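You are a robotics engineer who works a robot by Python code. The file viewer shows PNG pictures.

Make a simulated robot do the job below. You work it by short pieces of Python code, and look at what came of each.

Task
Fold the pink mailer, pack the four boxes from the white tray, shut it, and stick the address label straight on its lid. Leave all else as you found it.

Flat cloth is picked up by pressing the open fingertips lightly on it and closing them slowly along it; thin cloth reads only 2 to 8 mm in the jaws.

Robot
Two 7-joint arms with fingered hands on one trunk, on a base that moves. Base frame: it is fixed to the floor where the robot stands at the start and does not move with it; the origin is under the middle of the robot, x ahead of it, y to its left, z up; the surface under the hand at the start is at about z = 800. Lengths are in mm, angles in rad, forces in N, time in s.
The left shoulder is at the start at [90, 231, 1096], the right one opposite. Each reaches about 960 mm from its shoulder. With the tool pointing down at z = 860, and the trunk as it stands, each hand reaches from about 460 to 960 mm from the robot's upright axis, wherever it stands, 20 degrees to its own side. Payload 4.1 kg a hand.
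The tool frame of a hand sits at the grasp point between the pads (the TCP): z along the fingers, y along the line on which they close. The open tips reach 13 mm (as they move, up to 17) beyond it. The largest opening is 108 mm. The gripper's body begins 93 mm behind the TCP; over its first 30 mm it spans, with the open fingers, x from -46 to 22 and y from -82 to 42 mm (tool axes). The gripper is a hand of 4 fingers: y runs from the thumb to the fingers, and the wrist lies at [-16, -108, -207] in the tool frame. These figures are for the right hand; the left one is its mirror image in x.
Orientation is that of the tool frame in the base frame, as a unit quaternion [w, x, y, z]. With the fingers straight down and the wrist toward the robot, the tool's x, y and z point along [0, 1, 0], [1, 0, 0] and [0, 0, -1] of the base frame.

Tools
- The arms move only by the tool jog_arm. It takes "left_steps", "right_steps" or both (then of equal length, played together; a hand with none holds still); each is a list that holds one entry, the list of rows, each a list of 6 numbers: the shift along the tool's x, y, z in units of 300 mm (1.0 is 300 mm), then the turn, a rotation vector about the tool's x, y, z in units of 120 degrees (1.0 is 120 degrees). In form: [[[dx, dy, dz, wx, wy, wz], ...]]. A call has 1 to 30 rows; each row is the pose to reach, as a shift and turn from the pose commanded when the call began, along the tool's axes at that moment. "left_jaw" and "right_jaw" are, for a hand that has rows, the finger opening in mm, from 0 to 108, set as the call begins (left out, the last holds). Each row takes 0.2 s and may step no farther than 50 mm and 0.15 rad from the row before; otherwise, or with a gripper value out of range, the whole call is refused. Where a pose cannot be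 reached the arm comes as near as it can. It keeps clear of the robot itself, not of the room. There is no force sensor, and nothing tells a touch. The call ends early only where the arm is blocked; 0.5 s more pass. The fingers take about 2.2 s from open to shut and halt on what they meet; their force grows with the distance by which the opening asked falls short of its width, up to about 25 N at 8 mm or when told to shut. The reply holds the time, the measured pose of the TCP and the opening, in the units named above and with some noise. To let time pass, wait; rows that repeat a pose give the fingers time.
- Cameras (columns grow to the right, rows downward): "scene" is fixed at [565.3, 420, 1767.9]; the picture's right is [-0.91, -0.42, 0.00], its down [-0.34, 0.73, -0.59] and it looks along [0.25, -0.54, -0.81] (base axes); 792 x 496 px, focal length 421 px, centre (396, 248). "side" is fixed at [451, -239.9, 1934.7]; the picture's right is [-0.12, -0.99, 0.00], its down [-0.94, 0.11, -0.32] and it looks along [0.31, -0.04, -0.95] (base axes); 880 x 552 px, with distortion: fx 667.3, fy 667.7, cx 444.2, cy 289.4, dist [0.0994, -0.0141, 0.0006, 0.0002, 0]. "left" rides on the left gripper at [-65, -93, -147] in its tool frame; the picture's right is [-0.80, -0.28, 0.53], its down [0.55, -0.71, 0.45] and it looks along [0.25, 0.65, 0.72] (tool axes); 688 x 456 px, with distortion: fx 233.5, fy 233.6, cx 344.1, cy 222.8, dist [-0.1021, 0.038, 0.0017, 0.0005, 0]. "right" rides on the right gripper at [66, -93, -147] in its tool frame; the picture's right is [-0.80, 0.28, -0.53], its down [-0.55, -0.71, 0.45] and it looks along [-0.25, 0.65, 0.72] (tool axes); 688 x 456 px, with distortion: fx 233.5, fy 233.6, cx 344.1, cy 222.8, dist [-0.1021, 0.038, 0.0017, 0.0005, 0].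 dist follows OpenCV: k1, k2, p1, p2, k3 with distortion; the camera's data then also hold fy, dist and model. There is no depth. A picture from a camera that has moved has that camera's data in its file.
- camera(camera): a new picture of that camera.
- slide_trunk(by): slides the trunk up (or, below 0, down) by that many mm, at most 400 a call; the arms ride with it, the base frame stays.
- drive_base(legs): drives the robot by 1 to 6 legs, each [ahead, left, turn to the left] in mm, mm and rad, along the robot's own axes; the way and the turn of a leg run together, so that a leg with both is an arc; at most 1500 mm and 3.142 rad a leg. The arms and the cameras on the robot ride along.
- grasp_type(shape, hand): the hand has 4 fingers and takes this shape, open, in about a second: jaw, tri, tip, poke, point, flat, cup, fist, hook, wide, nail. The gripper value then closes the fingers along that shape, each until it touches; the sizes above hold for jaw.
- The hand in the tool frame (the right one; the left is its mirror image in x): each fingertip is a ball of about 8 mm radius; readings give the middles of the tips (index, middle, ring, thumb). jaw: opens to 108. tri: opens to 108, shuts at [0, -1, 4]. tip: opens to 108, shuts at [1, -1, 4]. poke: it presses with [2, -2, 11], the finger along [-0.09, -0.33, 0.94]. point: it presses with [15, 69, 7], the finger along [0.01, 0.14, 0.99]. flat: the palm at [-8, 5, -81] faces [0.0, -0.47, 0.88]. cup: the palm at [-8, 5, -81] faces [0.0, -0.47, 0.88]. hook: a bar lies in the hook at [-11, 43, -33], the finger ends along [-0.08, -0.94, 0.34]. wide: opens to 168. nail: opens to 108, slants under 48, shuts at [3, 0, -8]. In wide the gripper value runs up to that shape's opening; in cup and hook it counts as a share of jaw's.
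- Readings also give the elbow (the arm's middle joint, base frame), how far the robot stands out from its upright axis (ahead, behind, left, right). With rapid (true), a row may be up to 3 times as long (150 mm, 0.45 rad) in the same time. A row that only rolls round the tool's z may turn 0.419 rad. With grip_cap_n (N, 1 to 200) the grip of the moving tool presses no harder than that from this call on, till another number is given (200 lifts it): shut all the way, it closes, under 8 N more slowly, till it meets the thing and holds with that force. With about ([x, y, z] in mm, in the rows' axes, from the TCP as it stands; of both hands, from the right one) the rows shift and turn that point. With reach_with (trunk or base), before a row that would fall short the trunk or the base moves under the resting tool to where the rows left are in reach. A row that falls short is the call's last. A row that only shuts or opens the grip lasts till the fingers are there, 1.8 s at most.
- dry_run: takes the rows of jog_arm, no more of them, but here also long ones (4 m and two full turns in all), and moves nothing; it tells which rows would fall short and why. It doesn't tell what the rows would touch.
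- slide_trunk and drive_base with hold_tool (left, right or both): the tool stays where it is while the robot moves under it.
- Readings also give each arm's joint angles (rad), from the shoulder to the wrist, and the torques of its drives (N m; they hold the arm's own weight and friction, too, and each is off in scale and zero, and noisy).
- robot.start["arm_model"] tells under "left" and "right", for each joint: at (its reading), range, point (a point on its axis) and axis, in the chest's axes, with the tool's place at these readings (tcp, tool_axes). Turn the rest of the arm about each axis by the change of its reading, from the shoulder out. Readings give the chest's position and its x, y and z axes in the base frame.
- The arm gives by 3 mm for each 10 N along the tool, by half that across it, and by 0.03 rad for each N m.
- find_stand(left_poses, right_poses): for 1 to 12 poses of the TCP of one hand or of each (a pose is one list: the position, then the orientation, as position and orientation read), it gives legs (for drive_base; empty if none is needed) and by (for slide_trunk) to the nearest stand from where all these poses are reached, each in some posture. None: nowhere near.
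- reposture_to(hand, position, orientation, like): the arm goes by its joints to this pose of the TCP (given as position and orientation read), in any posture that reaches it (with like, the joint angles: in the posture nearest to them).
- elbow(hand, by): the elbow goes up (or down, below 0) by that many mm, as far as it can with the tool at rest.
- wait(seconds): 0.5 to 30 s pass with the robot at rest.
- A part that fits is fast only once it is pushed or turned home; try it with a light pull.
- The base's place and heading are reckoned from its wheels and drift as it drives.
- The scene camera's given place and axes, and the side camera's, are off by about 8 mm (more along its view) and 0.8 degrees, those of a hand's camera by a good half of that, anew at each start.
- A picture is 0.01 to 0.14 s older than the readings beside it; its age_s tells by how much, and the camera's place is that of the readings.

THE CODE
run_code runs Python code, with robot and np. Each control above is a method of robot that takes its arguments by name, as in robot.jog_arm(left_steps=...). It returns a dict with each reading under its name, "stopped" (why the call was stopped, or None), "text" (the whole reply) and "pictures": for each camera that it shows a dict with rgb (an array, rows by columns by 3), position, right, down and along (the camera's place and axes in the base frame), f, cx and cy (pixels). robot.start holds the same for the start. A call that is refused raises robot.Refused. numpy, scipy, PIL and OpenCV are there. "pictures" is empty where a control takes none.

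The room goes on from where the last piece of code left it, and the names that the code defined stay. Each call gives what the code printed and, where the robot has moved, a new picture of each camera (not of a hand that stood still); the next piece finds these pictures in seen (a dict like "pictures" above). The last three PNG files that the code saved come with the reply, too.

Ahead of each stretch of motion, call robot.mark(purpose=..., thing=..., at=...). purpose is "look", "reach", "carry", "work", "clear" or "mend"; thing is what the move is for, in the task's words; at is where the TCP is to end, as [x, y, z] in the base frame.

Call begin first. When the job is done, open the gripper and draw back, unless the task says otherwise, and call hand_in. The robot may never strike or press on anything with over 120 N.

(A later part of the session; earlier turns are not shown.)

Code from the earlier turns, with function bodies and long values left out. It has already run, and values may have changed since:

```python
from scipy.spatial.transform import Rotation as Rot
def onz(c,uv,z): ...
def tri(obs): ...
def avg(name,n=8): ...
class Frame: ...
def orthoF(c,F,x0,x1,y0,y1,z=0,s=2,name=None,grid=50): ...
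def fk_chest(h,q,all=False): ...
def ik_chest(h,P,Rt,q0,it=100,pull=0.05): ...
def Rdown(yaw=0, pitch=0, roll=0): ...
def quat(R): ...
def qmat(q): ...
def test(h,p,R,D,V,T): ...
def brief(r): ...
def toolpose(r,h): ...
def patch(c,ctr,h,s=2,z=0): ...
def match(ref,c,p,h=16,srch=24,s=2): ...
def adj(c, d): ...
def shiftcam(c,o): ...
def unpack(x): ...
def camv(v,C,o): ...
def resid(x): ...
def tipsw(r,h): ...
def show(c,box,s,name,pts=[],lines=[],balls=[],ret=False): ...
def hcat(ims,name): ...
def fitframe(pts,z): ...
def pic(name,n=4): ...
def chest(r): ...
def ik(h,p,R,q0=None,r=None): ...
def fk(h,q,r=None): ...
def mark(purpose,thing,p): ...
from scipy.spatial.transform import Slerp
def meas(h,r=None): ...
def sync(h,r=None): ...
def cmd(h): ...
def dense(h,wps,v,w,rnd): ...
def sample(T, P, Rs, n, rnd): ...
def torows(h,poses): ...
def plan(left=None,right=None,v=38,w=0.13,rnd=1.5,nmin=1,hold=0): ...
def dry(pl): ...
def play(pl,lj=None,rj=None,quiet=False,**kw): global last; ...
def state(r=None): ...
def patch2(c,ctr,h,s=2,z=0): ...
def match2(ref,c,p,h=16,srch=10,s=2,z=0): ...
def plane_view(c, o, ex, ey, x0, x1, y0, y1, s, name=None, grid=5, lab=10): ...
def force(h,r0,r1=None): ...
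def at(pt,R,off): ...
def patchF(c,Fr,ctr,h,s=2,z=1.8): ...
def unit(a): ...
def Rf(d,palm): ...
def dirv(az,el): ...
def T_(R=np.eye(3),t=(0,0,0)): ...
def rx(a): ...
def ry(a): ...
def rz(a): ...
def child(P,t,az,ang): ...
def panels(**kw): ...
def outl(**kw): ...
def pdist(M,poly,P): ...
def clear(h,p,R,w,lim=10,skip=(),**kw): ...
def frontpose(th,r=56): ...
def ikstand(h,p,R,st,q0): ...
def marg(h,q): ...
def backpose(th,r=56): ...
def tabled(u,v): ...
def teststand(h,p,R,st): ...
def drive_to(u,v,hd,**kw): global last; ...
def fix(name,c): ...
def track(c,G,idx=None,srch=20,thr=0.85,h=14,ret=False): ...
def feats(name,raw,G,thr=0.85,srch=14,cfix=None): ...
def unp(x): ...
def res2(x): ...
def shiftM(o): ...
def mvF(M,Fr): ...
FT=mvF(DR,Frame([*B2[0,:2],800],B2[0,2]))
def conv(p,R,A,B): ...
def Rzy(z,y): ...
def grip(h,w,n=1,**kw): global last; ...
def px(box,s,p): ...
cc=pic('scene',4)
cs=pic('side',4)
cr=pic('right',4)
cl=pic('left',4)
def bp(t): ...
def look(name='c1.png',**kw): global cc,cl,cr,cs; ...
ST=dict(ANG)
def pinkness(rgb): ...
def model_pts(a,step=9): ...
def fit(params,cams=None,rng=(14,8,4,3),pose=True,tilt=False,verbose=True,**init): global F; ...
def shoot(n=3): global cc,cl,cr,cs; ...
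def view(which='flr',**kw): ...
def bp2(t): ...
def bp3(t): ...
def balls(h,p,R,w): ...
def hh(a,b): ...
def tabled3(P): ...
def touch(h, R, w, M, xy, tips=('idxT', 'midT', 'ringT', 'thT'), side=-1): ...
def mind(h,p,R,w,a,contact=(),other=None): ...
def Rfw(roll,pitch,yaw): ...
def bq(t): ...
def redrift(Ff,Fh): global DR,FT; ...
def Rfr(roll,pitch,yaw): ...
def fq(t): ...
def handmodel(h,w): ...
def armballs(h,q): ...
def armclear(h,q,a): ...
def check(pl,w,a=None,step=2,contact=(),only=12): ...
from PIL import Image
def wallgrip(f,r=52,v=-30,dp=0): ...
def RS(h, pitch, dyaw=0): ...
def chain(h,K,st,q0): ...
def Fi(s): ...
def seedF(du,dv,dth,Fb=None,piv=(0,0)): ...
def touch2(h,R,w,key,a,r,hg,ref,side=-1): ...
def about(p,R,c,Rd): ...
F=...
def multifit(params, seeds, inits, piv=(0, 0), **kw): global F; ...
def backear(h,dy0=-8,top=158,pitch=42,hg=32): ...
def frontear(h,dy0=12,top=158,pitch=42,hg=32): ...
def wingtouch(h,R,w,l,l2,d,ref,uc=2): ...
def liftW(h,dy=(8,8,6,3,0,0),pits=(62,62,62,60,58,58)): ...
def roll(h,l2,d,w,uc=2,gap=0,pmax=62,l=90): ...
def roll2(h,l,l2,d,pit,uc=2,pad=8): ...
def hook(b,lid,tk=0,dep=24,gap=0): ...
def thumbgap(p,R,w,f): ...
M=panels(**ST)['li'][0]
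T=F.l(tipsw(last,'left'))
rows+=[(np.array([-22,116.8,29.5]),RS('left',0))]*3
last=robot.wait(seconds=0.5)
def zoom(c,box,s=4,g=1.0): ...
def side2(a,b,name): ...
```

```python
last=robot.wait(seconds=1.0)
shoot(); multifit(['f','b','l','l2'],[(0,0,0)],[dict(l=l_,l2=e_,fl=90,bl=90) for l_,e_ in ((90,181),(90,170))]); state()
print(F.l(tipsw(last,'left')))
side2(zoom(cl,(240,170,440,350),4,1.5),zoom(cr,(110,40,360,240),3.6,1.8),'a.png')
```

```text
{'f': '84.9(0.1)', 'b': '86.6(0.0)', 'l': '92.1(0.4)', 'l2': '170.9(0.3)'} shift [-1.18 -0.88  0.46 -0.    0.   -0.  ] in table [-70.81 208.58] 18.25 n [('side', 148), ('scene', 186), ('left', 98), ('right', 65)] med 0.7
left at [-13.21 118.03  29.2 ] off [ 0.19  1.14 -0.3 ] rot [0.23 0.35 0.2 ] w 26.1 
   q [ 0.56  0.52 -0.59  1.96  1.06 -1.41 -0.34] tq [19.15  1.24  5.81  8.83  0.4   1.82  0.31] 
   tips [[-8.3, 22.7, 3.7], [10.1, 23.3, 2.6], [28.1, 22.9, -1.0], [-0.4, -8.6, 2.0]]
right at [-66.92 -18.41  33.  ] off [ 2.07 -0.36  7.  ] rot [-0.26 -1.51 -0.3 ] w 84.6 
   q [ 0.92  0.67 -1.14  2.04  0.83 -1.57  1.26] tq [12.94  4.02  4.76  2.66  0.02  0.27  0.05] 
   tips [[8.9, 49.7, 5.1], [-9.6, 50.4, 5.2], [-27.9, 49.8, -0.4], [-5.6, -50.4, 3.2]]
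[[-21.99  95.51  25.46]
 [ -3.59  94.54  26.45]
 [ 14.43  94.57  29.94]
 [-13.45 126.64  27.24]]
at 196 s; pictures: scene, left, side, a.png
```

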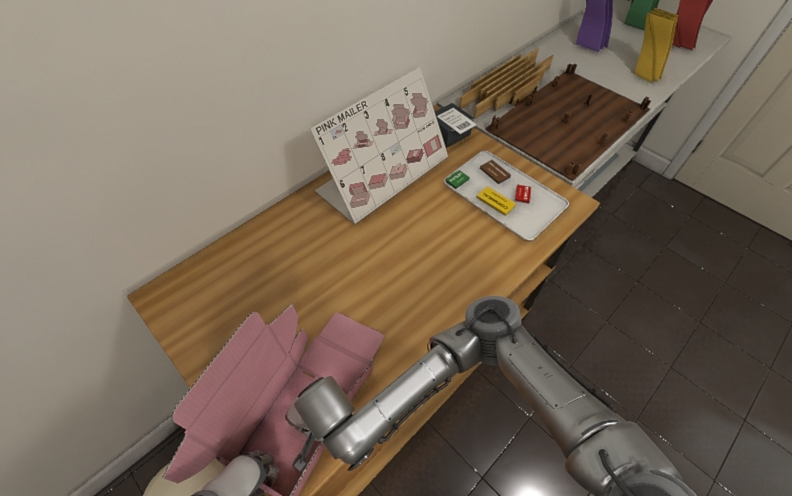

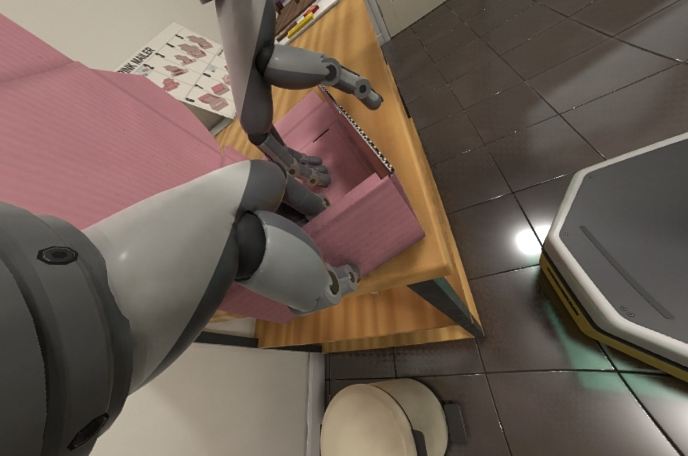

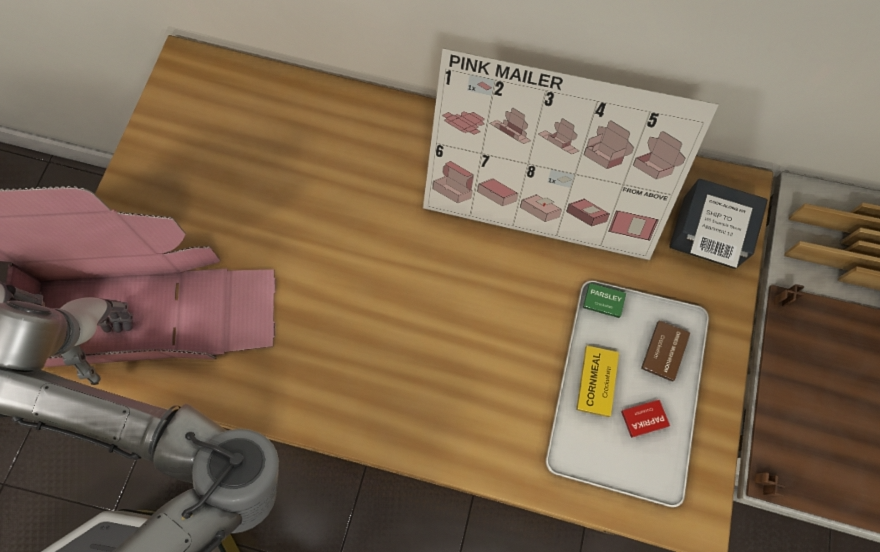

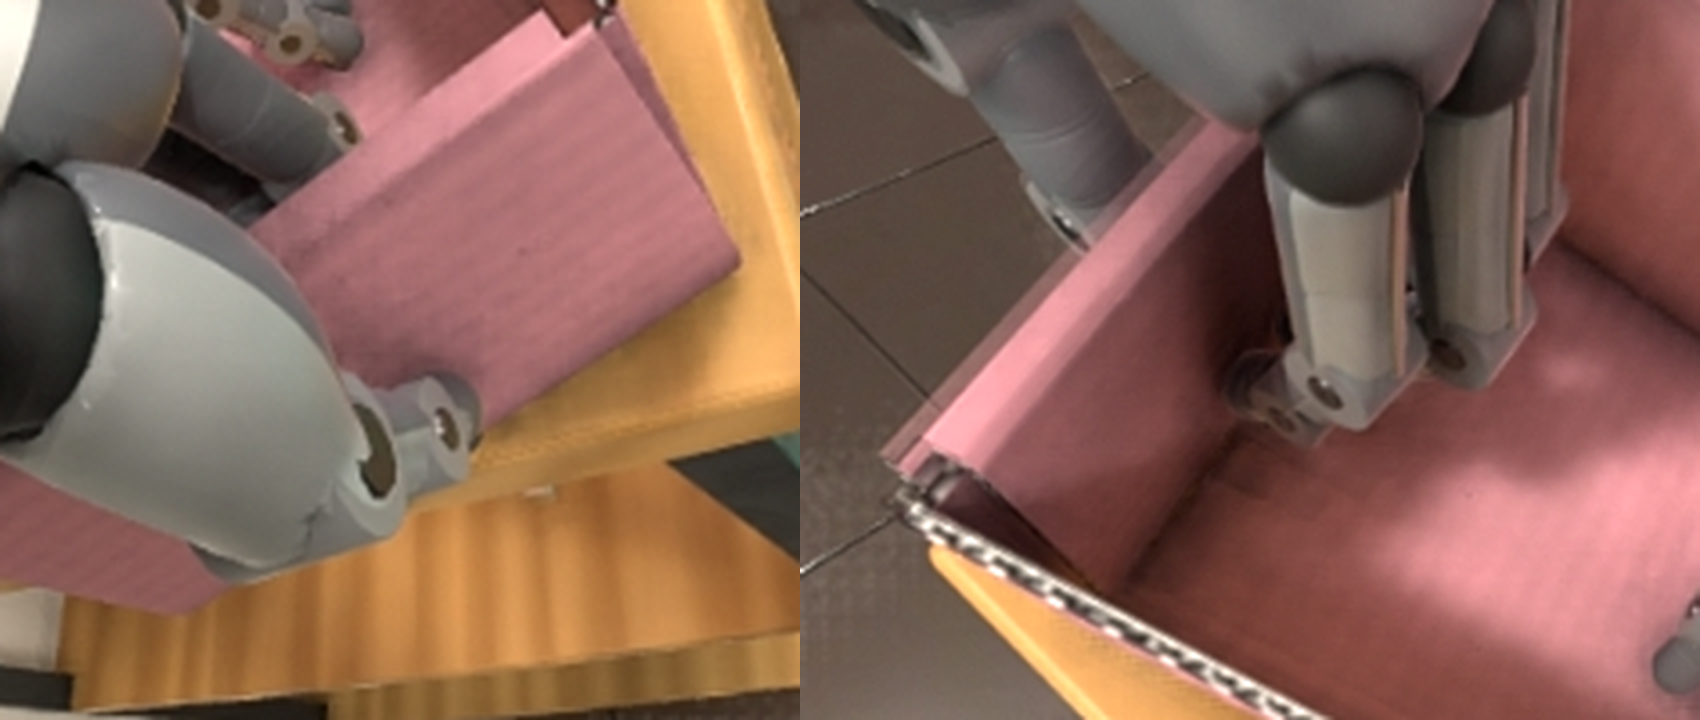

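```python
p,R=cmd('left')
play({'left':[(p+[0,d,0],R) for d in (2.5,5,7,7)]},quiet=True)
shoot(); multifit(['f','b','l','l2'],[(0,0,0),(0,-4,0)],[dict(l=l_,l2=e_,fl=90,bl=90) for l_,e_ in ((90,181),(90,172))]); state()
print(F.l(tipsw(last,'left')))
side2(zoom(cl,(240,170,440,350),4,1.5),zoom(cr,(110,40,360,240),3.6,1.8),'a.png')
```

```text
{'f': '84.4(0.1)', 'b': '86.6(0.0)', 'l': '90.6(0.4)', 'l2': '179.5(0.3)'} shift [ 0.75  0.41  0.37 -0.    0.   -0.  ] in table [-68.98 205.41] 18.62 n [('side', 147), ('scene', 183), ('left', 90), ('right', 77)] med 0.7
left at [-13.46 124.    28.8 ] off [-0.14 -3.57 -0.7 ] rot [0.11 0.46 0.09] w 16.0 
   q [ 0.56  0.53 -0.58  1.97  1.07 -1.41 -0.34] tq [18.42  5.78  7.38  8.51 -0.62  0.23  0.29] 
   tips [[-8.1, 19.7, 3.3], [10.8, 19.3, 2.8], [28.3, 17.6, -0.2], [-1.9, -1.2, 0.8]]
right at [-68.37 -14.11  33.  ] off [ 1.46 -0.1   7.  ] rot [-0.1  -1.52 -0.25] w 83.0 
   q [ 0.91  0.67 -1.14  2.05  0.83 -1.57  1.26] tq [13.29  3.73  4.51  3.1   0.33 -0.01 -0.1 ] 
   tips [[8.5, 50.5, 4.1], [-10.3, 50.2, 4.3], [-27.9, 49.8, -0.4], [-5.6, -50.4, 3.2]]
[[-22.15 104.54  25.53]
 [ -3.24 104.4   25.88]
 [ 14.32 105.6   28.74]
 [-15.34 125.25  28.02]]
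at 197 s; pictures: scene, left, side, a.png
```

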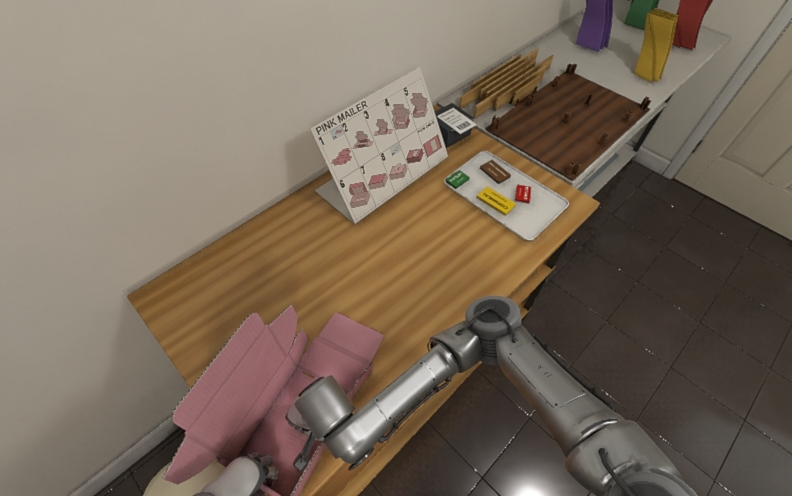

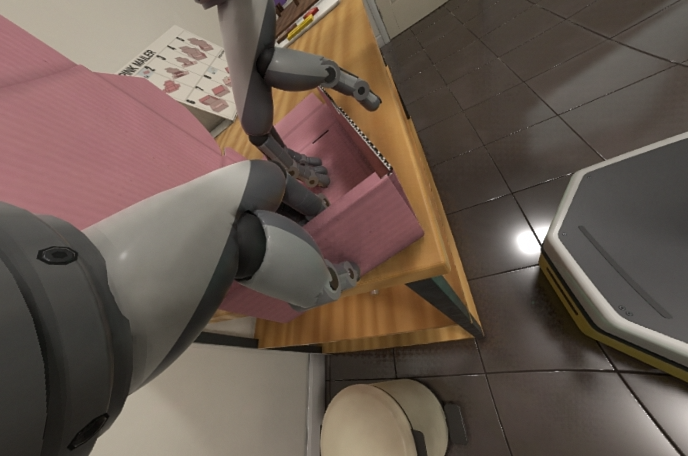

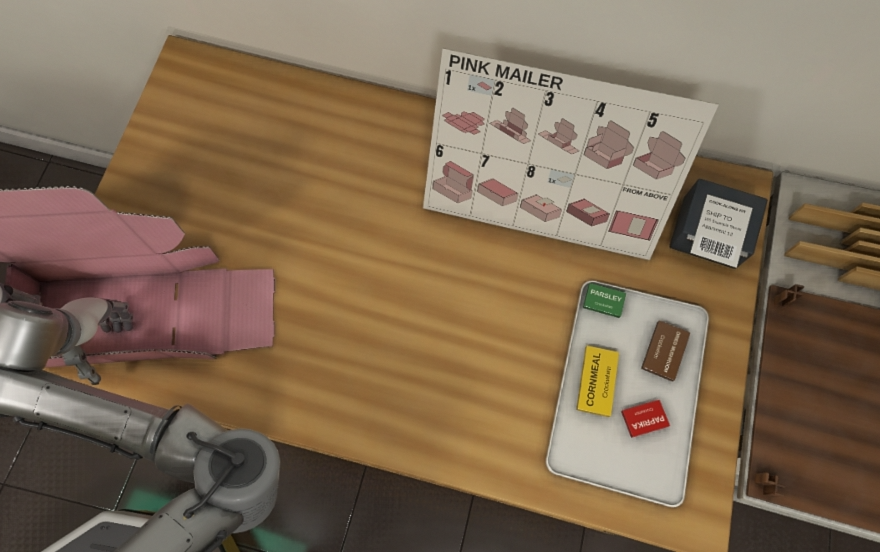

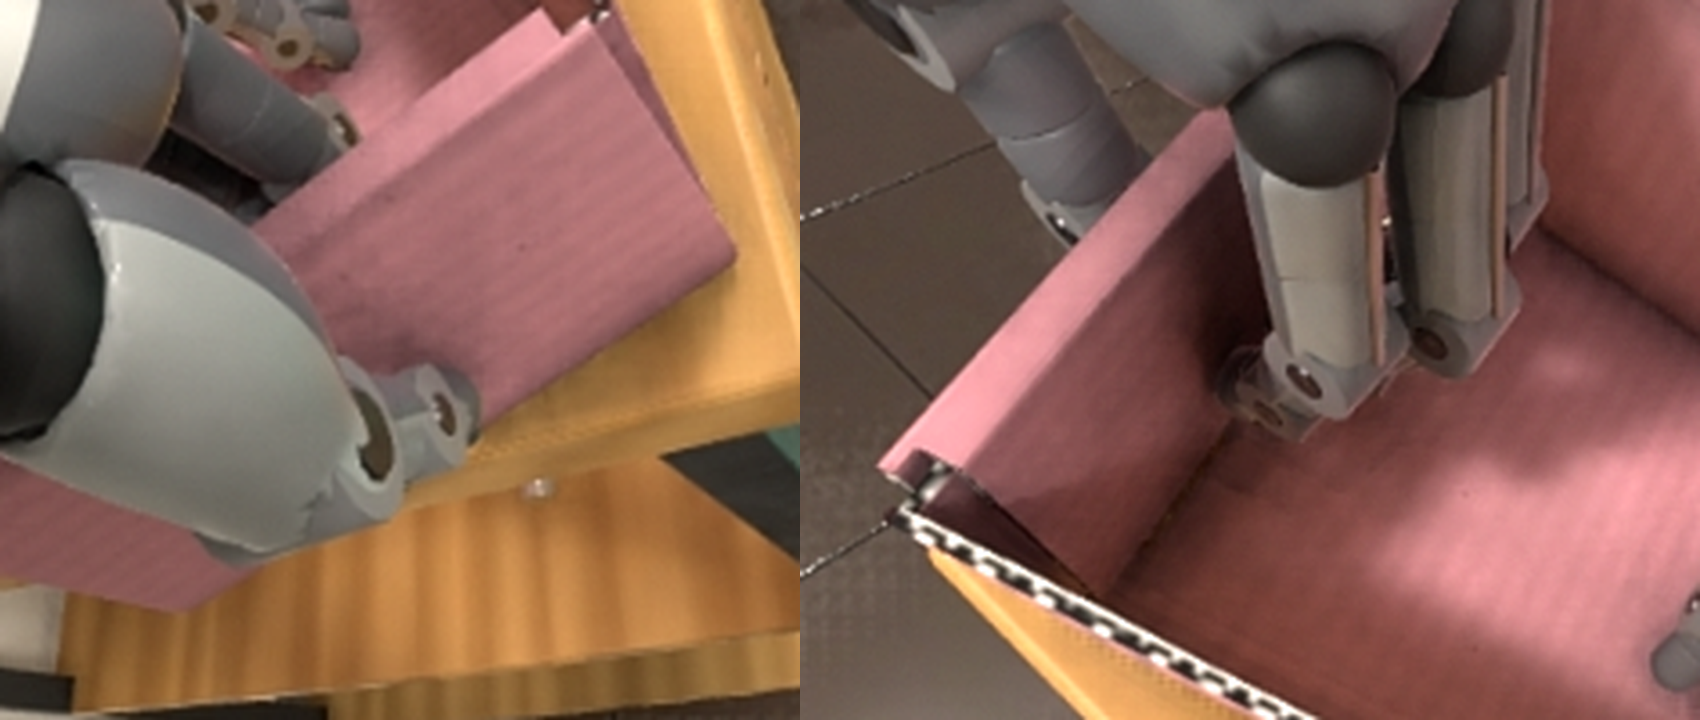

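```python
def t2(a,b): 
    r=tri([(cl,a),(cr,b)]); r=r[0] if isinstance(r,tuple) else r; return F.l(r).round(1)
print(t2((375.75,172.5),(153.9,169.2)),t2((380,179.25),(141.1,164.2)),t2((388.25,175.5),(132.2,170)))
crb,clb=cr,cl
p,R=cmd('left'); rb=last
mark('work','pink mailer left tabs',p-[0,0,7])
play({'left':[(p+[0,0,-d],R) for d in (2.5,5,7,7)]},quiet=True)
shoot(); fit(['f','b','l','l2']); state()
side2(zoom(crb,(120,110,260,220),6,1.9),zoom(cr,(120,110,260,220),6,1.9),'a.png')
side2(zoom(clb,(330,150,430,250),7,1.5),zoom(cl,(330,150,430,250),7,1.5),'b.png')
```

```text
[-76.4 110.2  78.1] [-76.5 116.1  77. ] [-81.1 117.4  76.9]
{'f': '84.4(0.2)', 'b': '86.4(0.0)', 'l': '89.6(0.5)', 'l2': '180.2(0.3)'} shift [-0.46  0.27  0.19 -0.    0.   -0.  ] in table [-69.5  205.51] 18.81 n [('side', 145), ('scene', 182), ('left', 90), ('right', 68)] med 0.68
left at [-13.1  124.15  27.3 ] off [-0.67 -3.19  4.8 ] rot [-0.46  0.11 -0.03] w 16.1 
   q [ 0.55  0.53 -0.58  1.97  1.07 -1.4  -0.35] tq [13.07  8.07  4.2   3.99 -1.15 -0.94  0.14] 
   tips [[-8.1, 19.7, 3.3], [9.8, 18.6, 1.4], [28.1, 17.9, -0.8], [-1.9, -1.2, 0.8]]
right at [-68.46 -13.96  32.8 ] off [0.95 0.07 6.8 ] rot [-0.1  -1.52 -0.25] w 82.0 
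   q [ 0.91  0.67 -1.14  2.04  0.83 -1.57  1.26] tq [13.49  3.32  4.64  3.37  0.46 -0.1  -0.15] 
   tips [[8.5, 50.5, 4.1], [-10.4, 48.7, 4.0], [-27.9, 49.8, -0.4], [-5.6, -50.4, 3.2]]
at 198 s; pictures: scene, side, a.png, b.png
```

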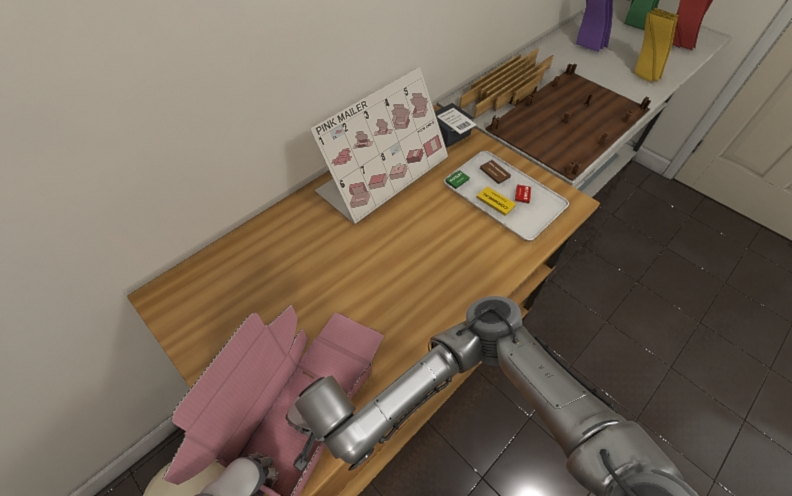

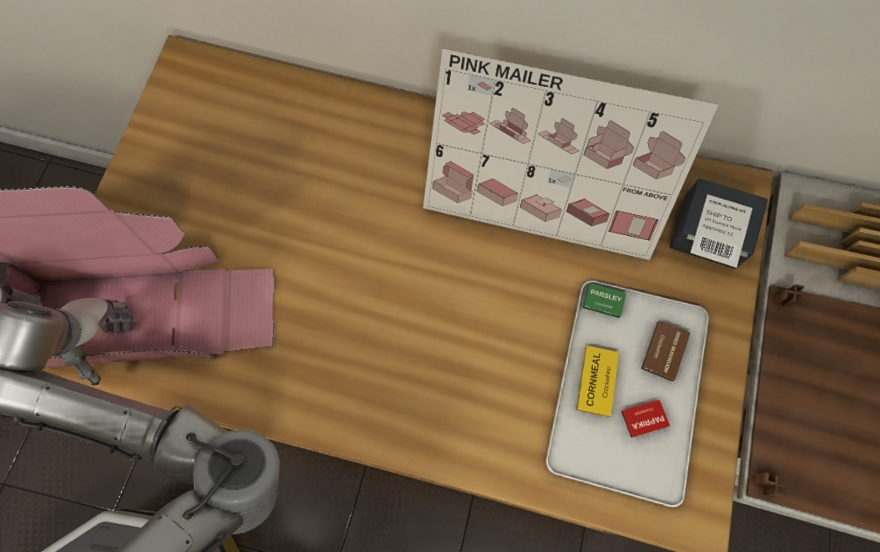

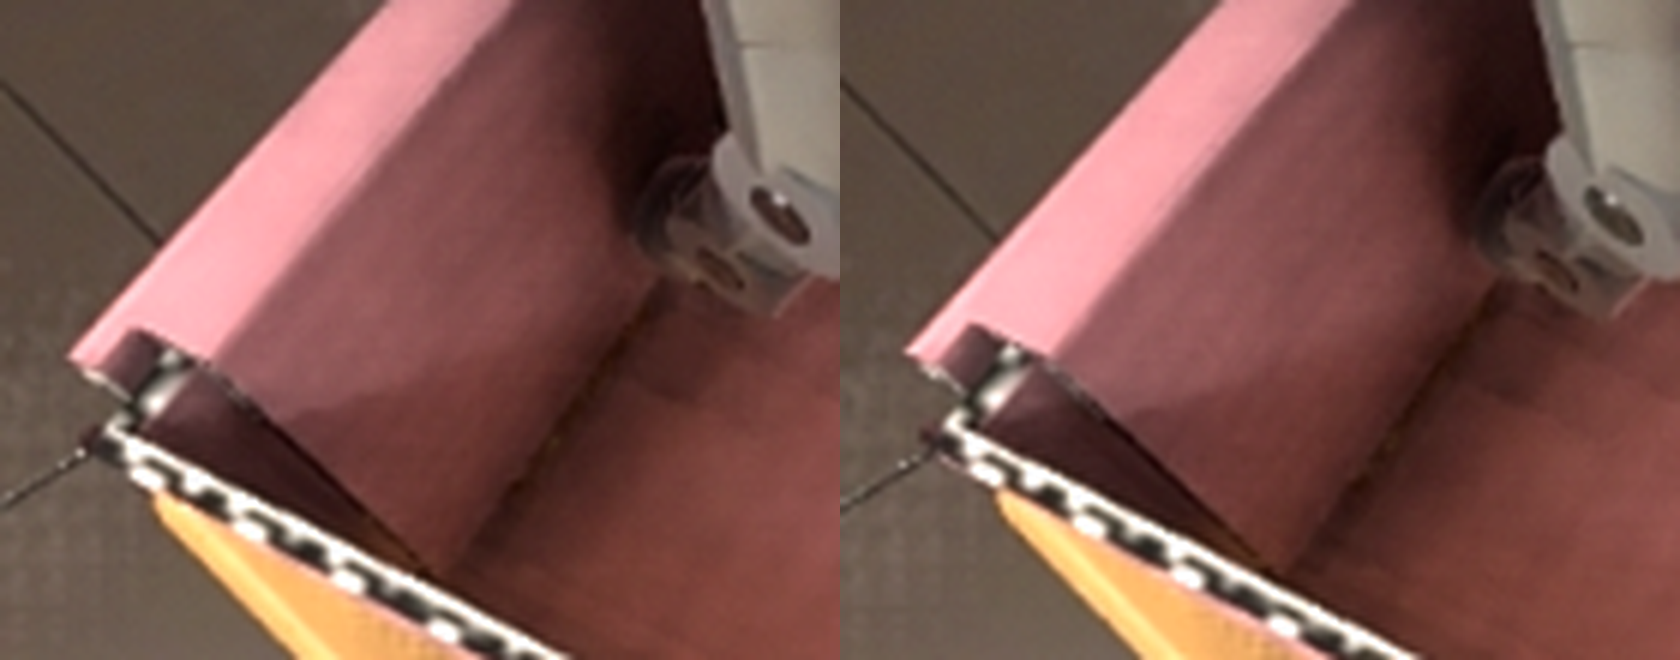

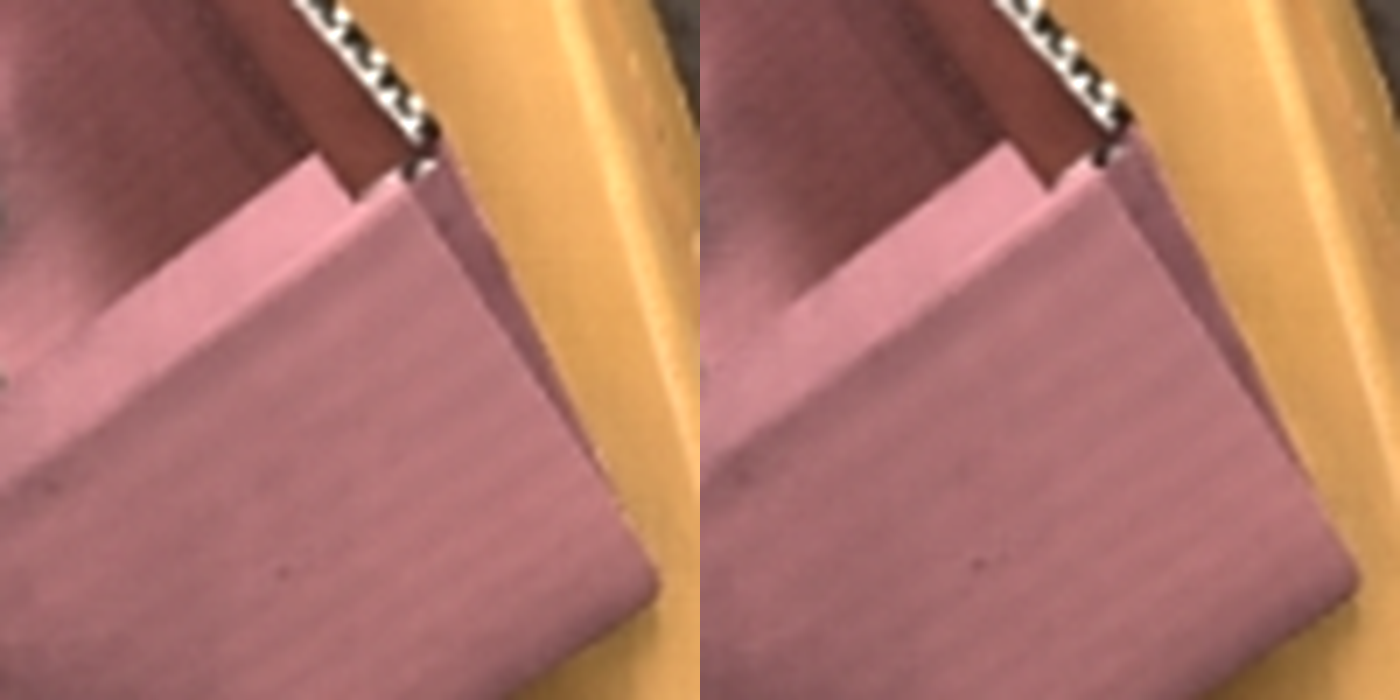

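```python
ST.update(l=90,l2=180,fl=90,bl=90)
F1=F; x,y,a=last['robot x, y, heading']; print('robot in F',F.l([x,y,0]),np.degrees(a-F.th))
G=seedF(-8,0,-29,F); Gc=seedF(-8,0,-35,F,(0,0))
pL,RL=cmd('left'); pL=pL+[0,-3,7]; pr,Rr=cmd('right')
tr=conv(np.array([0,-235,108.]),RS('right',42),G,F); print(tr[0])
Rm=Slerp([0,1],Rot.from_matrix([Rr,tr[1]]))
plR=plan(right=[(pr+[0,0,22],Rr,14),(pr+[-2,-5,85],Rr,32),([-90,-100,135],Rm(0.45).as_matrix()),tr],w=0.14)['right']
n=len(plR); ss=np.clip((np.arange(1,n+1)-4)/(n-4),0,1); ss=ss*ss*(3-2*ss)
def Fi(s,A=None,B=None):
    A=A or F1; B=B or Gc; return Frame(A.o+(B.o-A.o)*s,A.th+(B.th-A.th)*s)
p0=cmd('left')[0]
plL=[conv(p0+(pL-p0)*min(1,(i+1)/2),RL,Fi(s),F) for i,s in enumerate(ss)]
pl={'left':plL,'right':plR}; o=[]
for i in range(n):
    for k in (0.7,1):
        Fx=Fi(ss[i]*k); a=conv(*plR[i],F1,Fx); b=conv(*plL[i],F1,Fx); F=Fx
        o.append(mind('right',*a,max(4,84-10*max(0,i-0)),ST,(),balls('left',*b,16))); F=F1
print(n,o)
q=np.array(last['left_joint angles']); q,e,er=ik('left',*plL[-1],q); print(q.round(2),marg('left',q),e)
r=dry(pl)
```

```text
robot in F [-581.76  190.79 -800.  ] -14.885628910993919
[-121.93 -205.54  108.  ]
17 [(-2.0, 'idxT-base'), (-2.0, 'idxT-base'), (7.7, 'th2-f'), (7.7, 'th2-f'), (13.3, 'thT-f'), (13.3, 'thT-f'), (22.6, 'thT-f'), (22.6, 'thT-f'), (33.3, 'midT-f'), (33.4, 'thT-f'), (33.7, 'thT-f'), (33.4, 'thT-f'), (33.6, 'thT-f'), (33.1, 'thT-f'), (34.6, 'thT-f'), (34.3, 'thT-f'), (37.6, 'thT-f'), (38.3, 'thT-f'), (39.2, 'thT-f'), (42.9, 'thT-f'), (39.9, 'thT-fr'), (47.4, 'thT-fr'), (40.2, 'thT-fr'), (54.5, 'thT-fr'), (45.2, 'thT-fr'), (54.7, 'ring1-dr'), (55.6, 'thT-fr'), (45.0, 'ring1-dr'), (65.9, 'thT-fr'), (41.8, 'ring1-dr'), (74.2, 'idxT-fr'), (45.1, 'ring2-dr'), (77.2, 'idxT-fr'), (47.1, 'ring2-dr')]
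[ 1.04  0.63 -0.99  1.44  1.76 -1.3  -1.12] 0.711643905723629 0.0005218355745893638
rows 17 every row is in reach
left fingertips at the last pose, as now bent (base frame): [[884.0, 417.0, 827.0], [898.0, 406.0, 828.0], [913.0, 395.0, 831.0], [901.0, 429.0, 829.0]]
right fingertips at the last pose, as now bent (base frame): [[729.0, 158.0, 939.0], [745.0, 148.0, 939.0], [759.0, 137.0, 943.0], [703.0, 86.0, 874.0]]
at 198 s; pictures: scene, side
```

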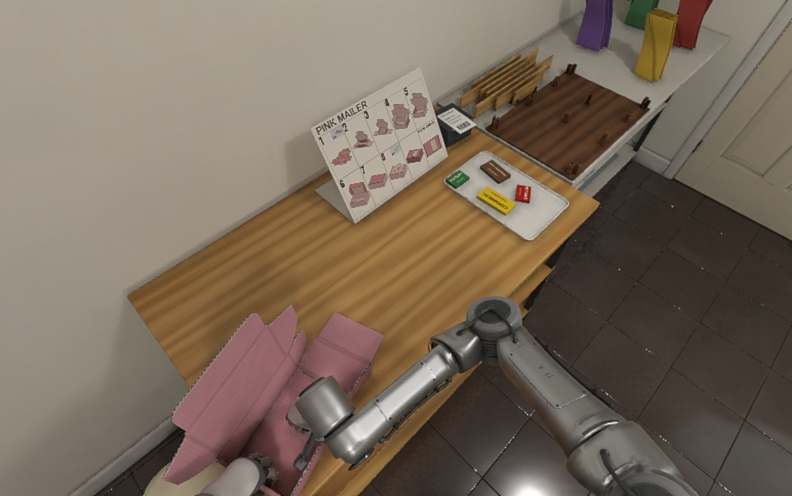

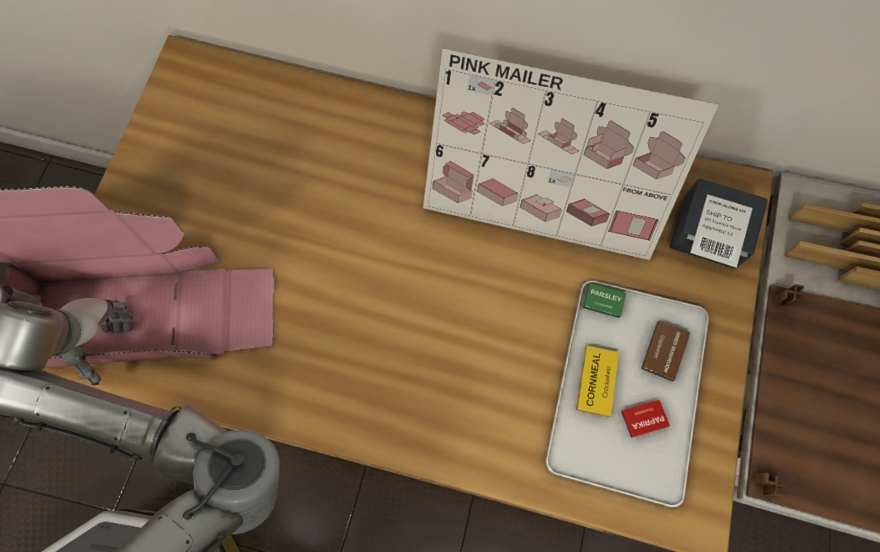

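```python
mark('clear','pink mailer',plR[3][0])
play({h:v[:4] for h,v in pl.items()},quiet=True)
mark('carry','pink mailer',plL[-1][0])
play({h:v[4:] for h,v in pl.items()},rj=4,quiet=True)
shoot(); F=Gc; multifit(['f','b','l','br','fr'],[(0,0,d) for d in (-6,0,6,12)],[dict()],piv=(-13,117)); state(); view()
```

```text
{'f': '87.0(0.1)', 'b': '86.1(0.0)', 'l': '88.6(0.5)', 'br': '-41.6(1.1)', 'fr': '2.4(0.3)'} shift [-15.36  -2.39  -6.42  -0.     0.     0.  ] in table [-68.01 200.02] -10.61 n [('side', 141), ('scene', 173), ('left', 106), ('right', 130)] med 0.52
left at [-11.32 125.28  28.8 ] off [-1.59 -0.87 -0.7 ] rot [-0.02  0.11  0.31] w 15.2 
   q [ 0.85  0.47 -0.63  1.47  1.48 -1.57 -1.09] tq [23.15  5.99  7.06  6.98 -0.02  0.17  0.22] 
   tips [[-9.2, 19.8, 3.8], [10.8, 17.6, 2.1], [27.4, 14.9, -1.2], [-2.3, -2.0, 1.6]]
right at [  -9.33 -232.81  107.9 ] off [-1.62  0.99 -0.1 ] rot [ 0.03 -0.53 -0.45] w 4.2 
   q [ 0.25  1.13 -0.29  1.82  2.42 -0.93 -1.33] tq [12.81 15.31  9.99  5.05  0.63  0.36  0.05] 
   tips [[8.4, 10.0, 4.6], [-9.2, 9.9, 4.1], [-26.9, 10.6, 0.2], [0.9, -11.0, 3.5]]
at 204 s; pictures: scene, right, left, side, c1.png, c2.png, c3.png
```

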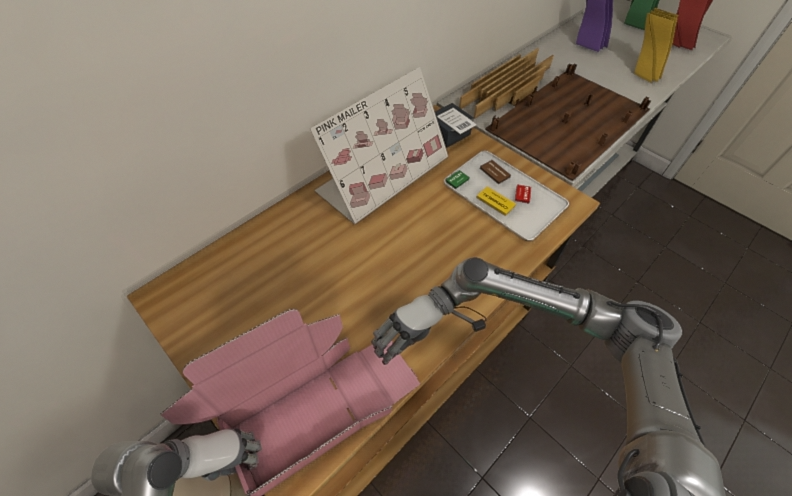

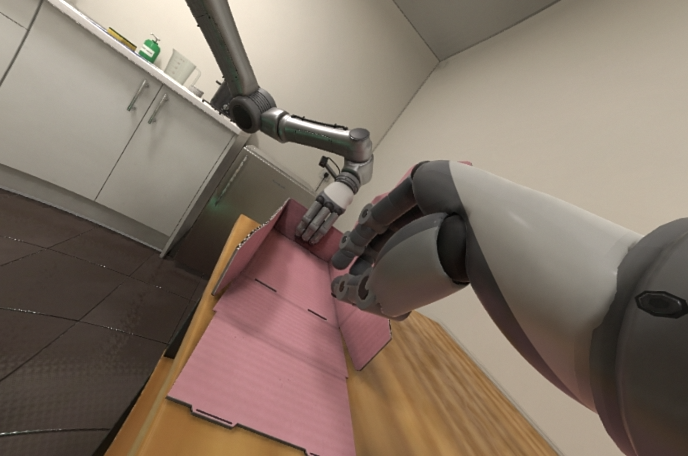

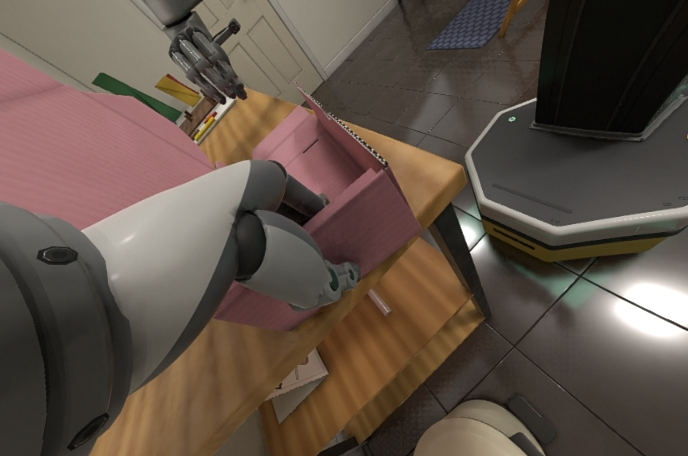

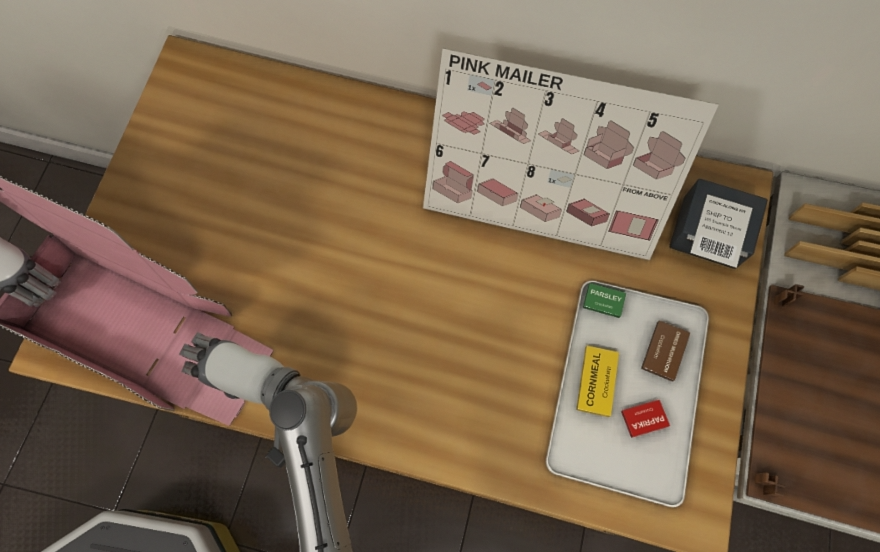

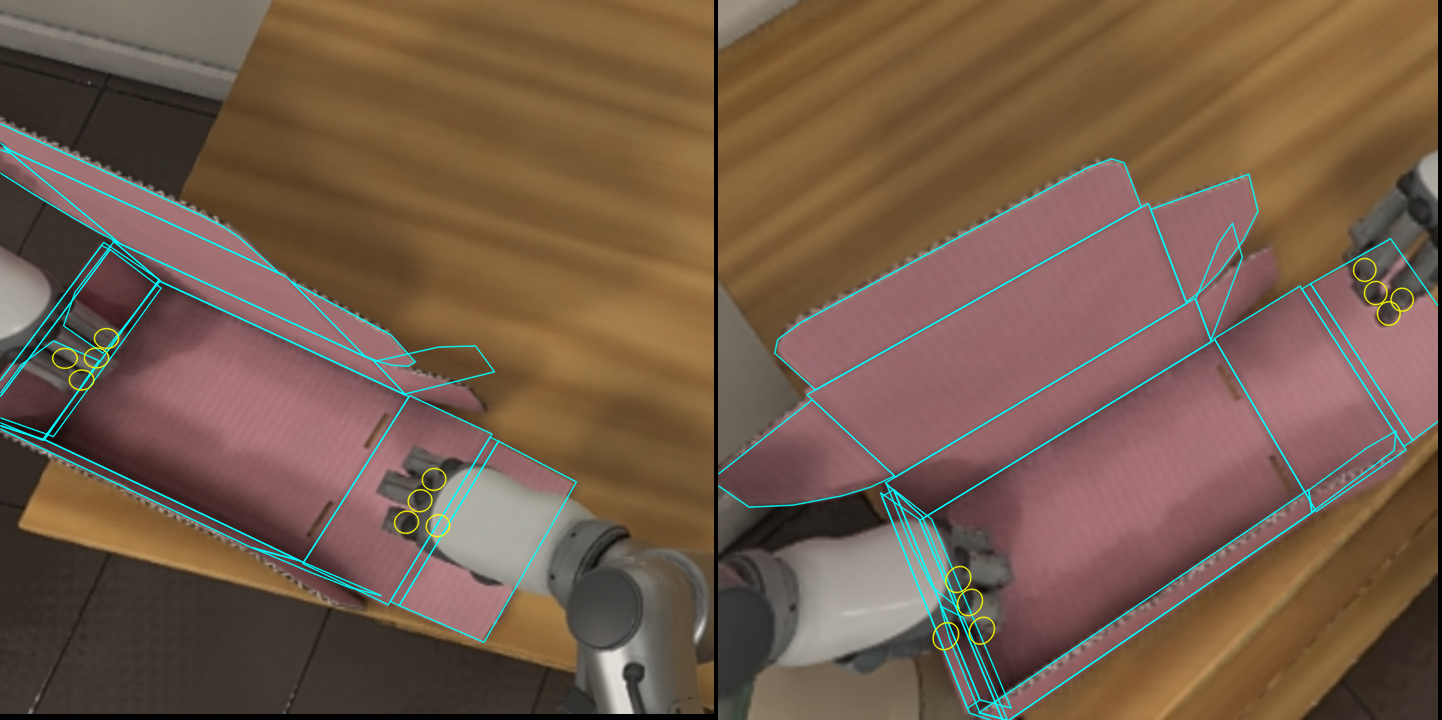

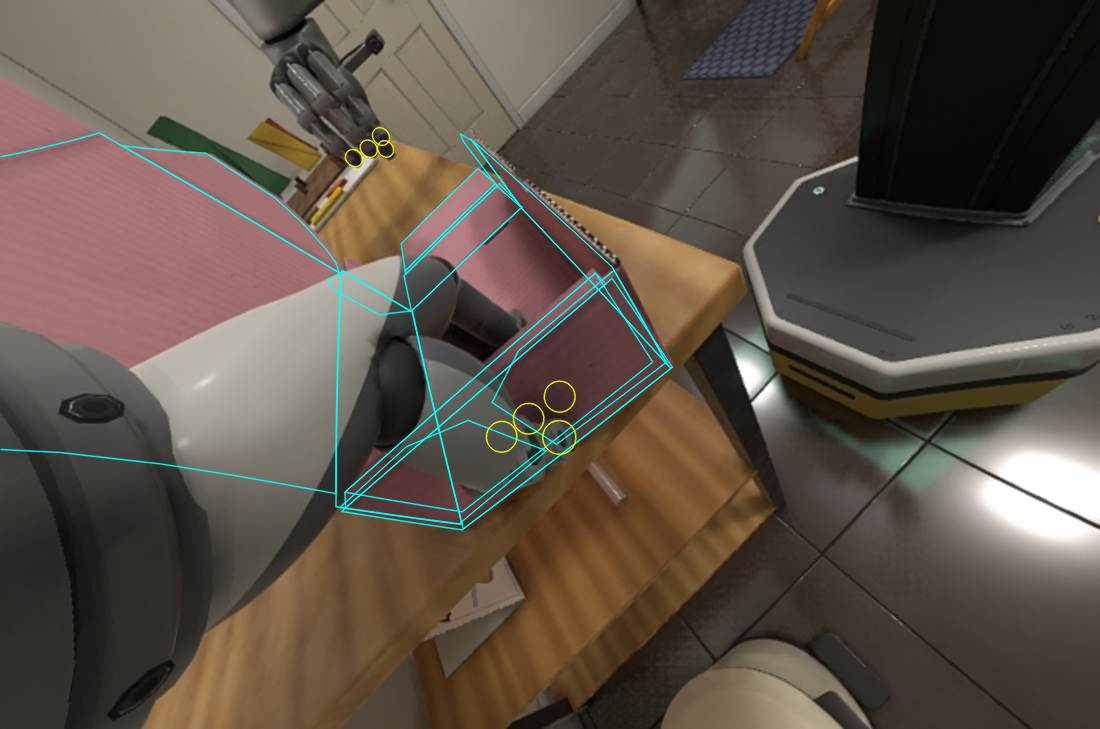

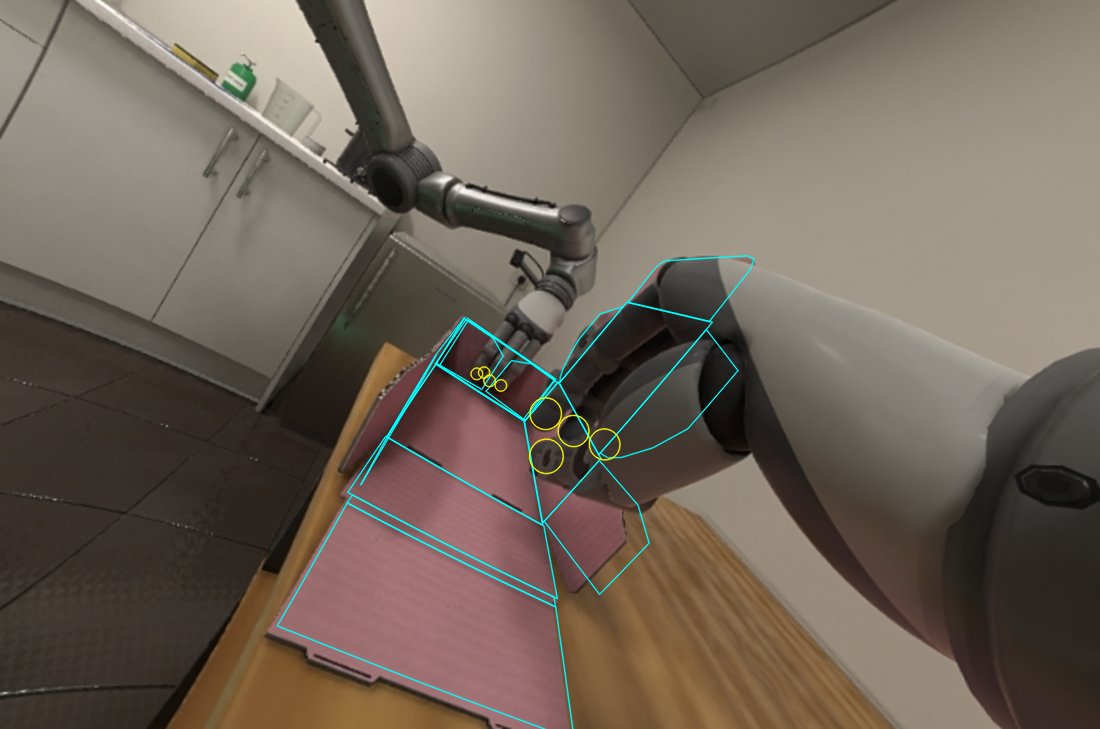

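```python
fit(['f','b','l','br','fr'],f=84,br=-13,fr=-6)
x,y,a=last['robot x, y, heading']; rel=F.l([x,y,0]); rh=np.degrees(a-F.th); print(rel,rh)
Gt=Frame(FT.w([-102,-140,0]),FT.th+np.radians(-31))
tgt=FT.l(Gt.w([rel[0],rel[1],0])); print(tgt,-31+rh)
rl={h:cmd(h) for h in('left','right')}; Fb=F; lb=last
mark('carry','pink mailer',conv(*rl['left'],Gt,F)[0])
drive_to(tgt[0],tgt[1],-31+rh)
x,y,a=last['robot x, y, heading']; th=a-np.radians(rh); F=Frame(np.array([x,y,800.])-rz(np.degrees(th))@[rel[0],rel[1],0],th)
for h in('left','right'): sync(h)
shoot(); Fo=F
multifit(['f','b','l','br','fr'],[(0,0,d) for d in (-5,0,5)],[dict()],piv=(-13,117),cams=dict(left=cl,right=cr)); Fh=F
multifit(['f','b'],[(0,0,0),(8,0,0),(-8,0,0),(0,8,0),(0,-8,0)],[dict()],cams=dict(side=cs,scene=cc)); Ff=F
print(Ff.l(Fh.o),np.degrees(Fh.th-Ff.th)); state()
```

```text
{'f': '87.0(0.1)', 'b': '86.0(0.0)', 'l': '88.7(0.5)', 'br': '-12.4(0.3)', 'fr': '-7.3(0.2)'} shift [-0.67  0.63 -0.15 -0.   -0.    0.  ] in table [-68.55 200.77] -10.76 n [('side', 168), ('scene', 197), ('left', 108), ('right', 146)] med 0.66
[-601.94 -116.73 -800.  ] 14.690787329531686
[-678.09   69.96    0.  ] -16.309212670468312
None [-674.8    71.97 -800.  ] -16.125744748302452
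{'f': '87.5(0.2)', 'b': '85.5(0.1)', 'l': '87.7(0.7)', 'br': '-12.4(0.4)', 'fr': '-7.2(0.3)'} shift [ 4.02 -3.8   4.04 -0.    0.    0.  ] in table [-106.16 -136.92] -31.78 n [('left', 107), ('right', 151)] med 0.57
{'f': '86.2(0.2)', 'b': '86.3(0.0)'} shift [ 1.37 -8.32 -0.56 -0.   -0.    0.  ] in table [-105.16 -137.92] -32.34 n [('side', 189), ('scene', 196)] med 0.7
[-1.38  0.3   0.  ] 0.558937557885555
left at [-12.26 125.22  30.6 ] off [0. 0. 0.] rot [0. 0. 0.] w 15.3 
   q [ 0.85  0.47 -0.63  1.47  1.49 -1.58 -1.09] tq [23.04  5.77  7.15  7.32 -0.09  0.25  0.27] 
   tips [[-8.7, 17.6, 4.4], [8.5, 16.6, 1.2], [27.3, 16.1, -1.1], [-2.3, -2.0, 1.6]]
right at [  -0.12 -232.62  108.7 ] off [0. 0. 0.] rot [0. 0. 0.] w 4.1 
   q [ 0.26  1.12 -0.29  1.81  2.42 -0.94 -1.33] tq [13.12 15.3   9.81  4.62  0.71  0.34  0.01] 
   tips [[9.4, 10.0, 3.7], [-10.0, 8.7, 4.3], [-26.9, 10.6, 0.2], [0.9, -11.0, 3.5]]
at 206 s; pictures: scene, right, left, side
```

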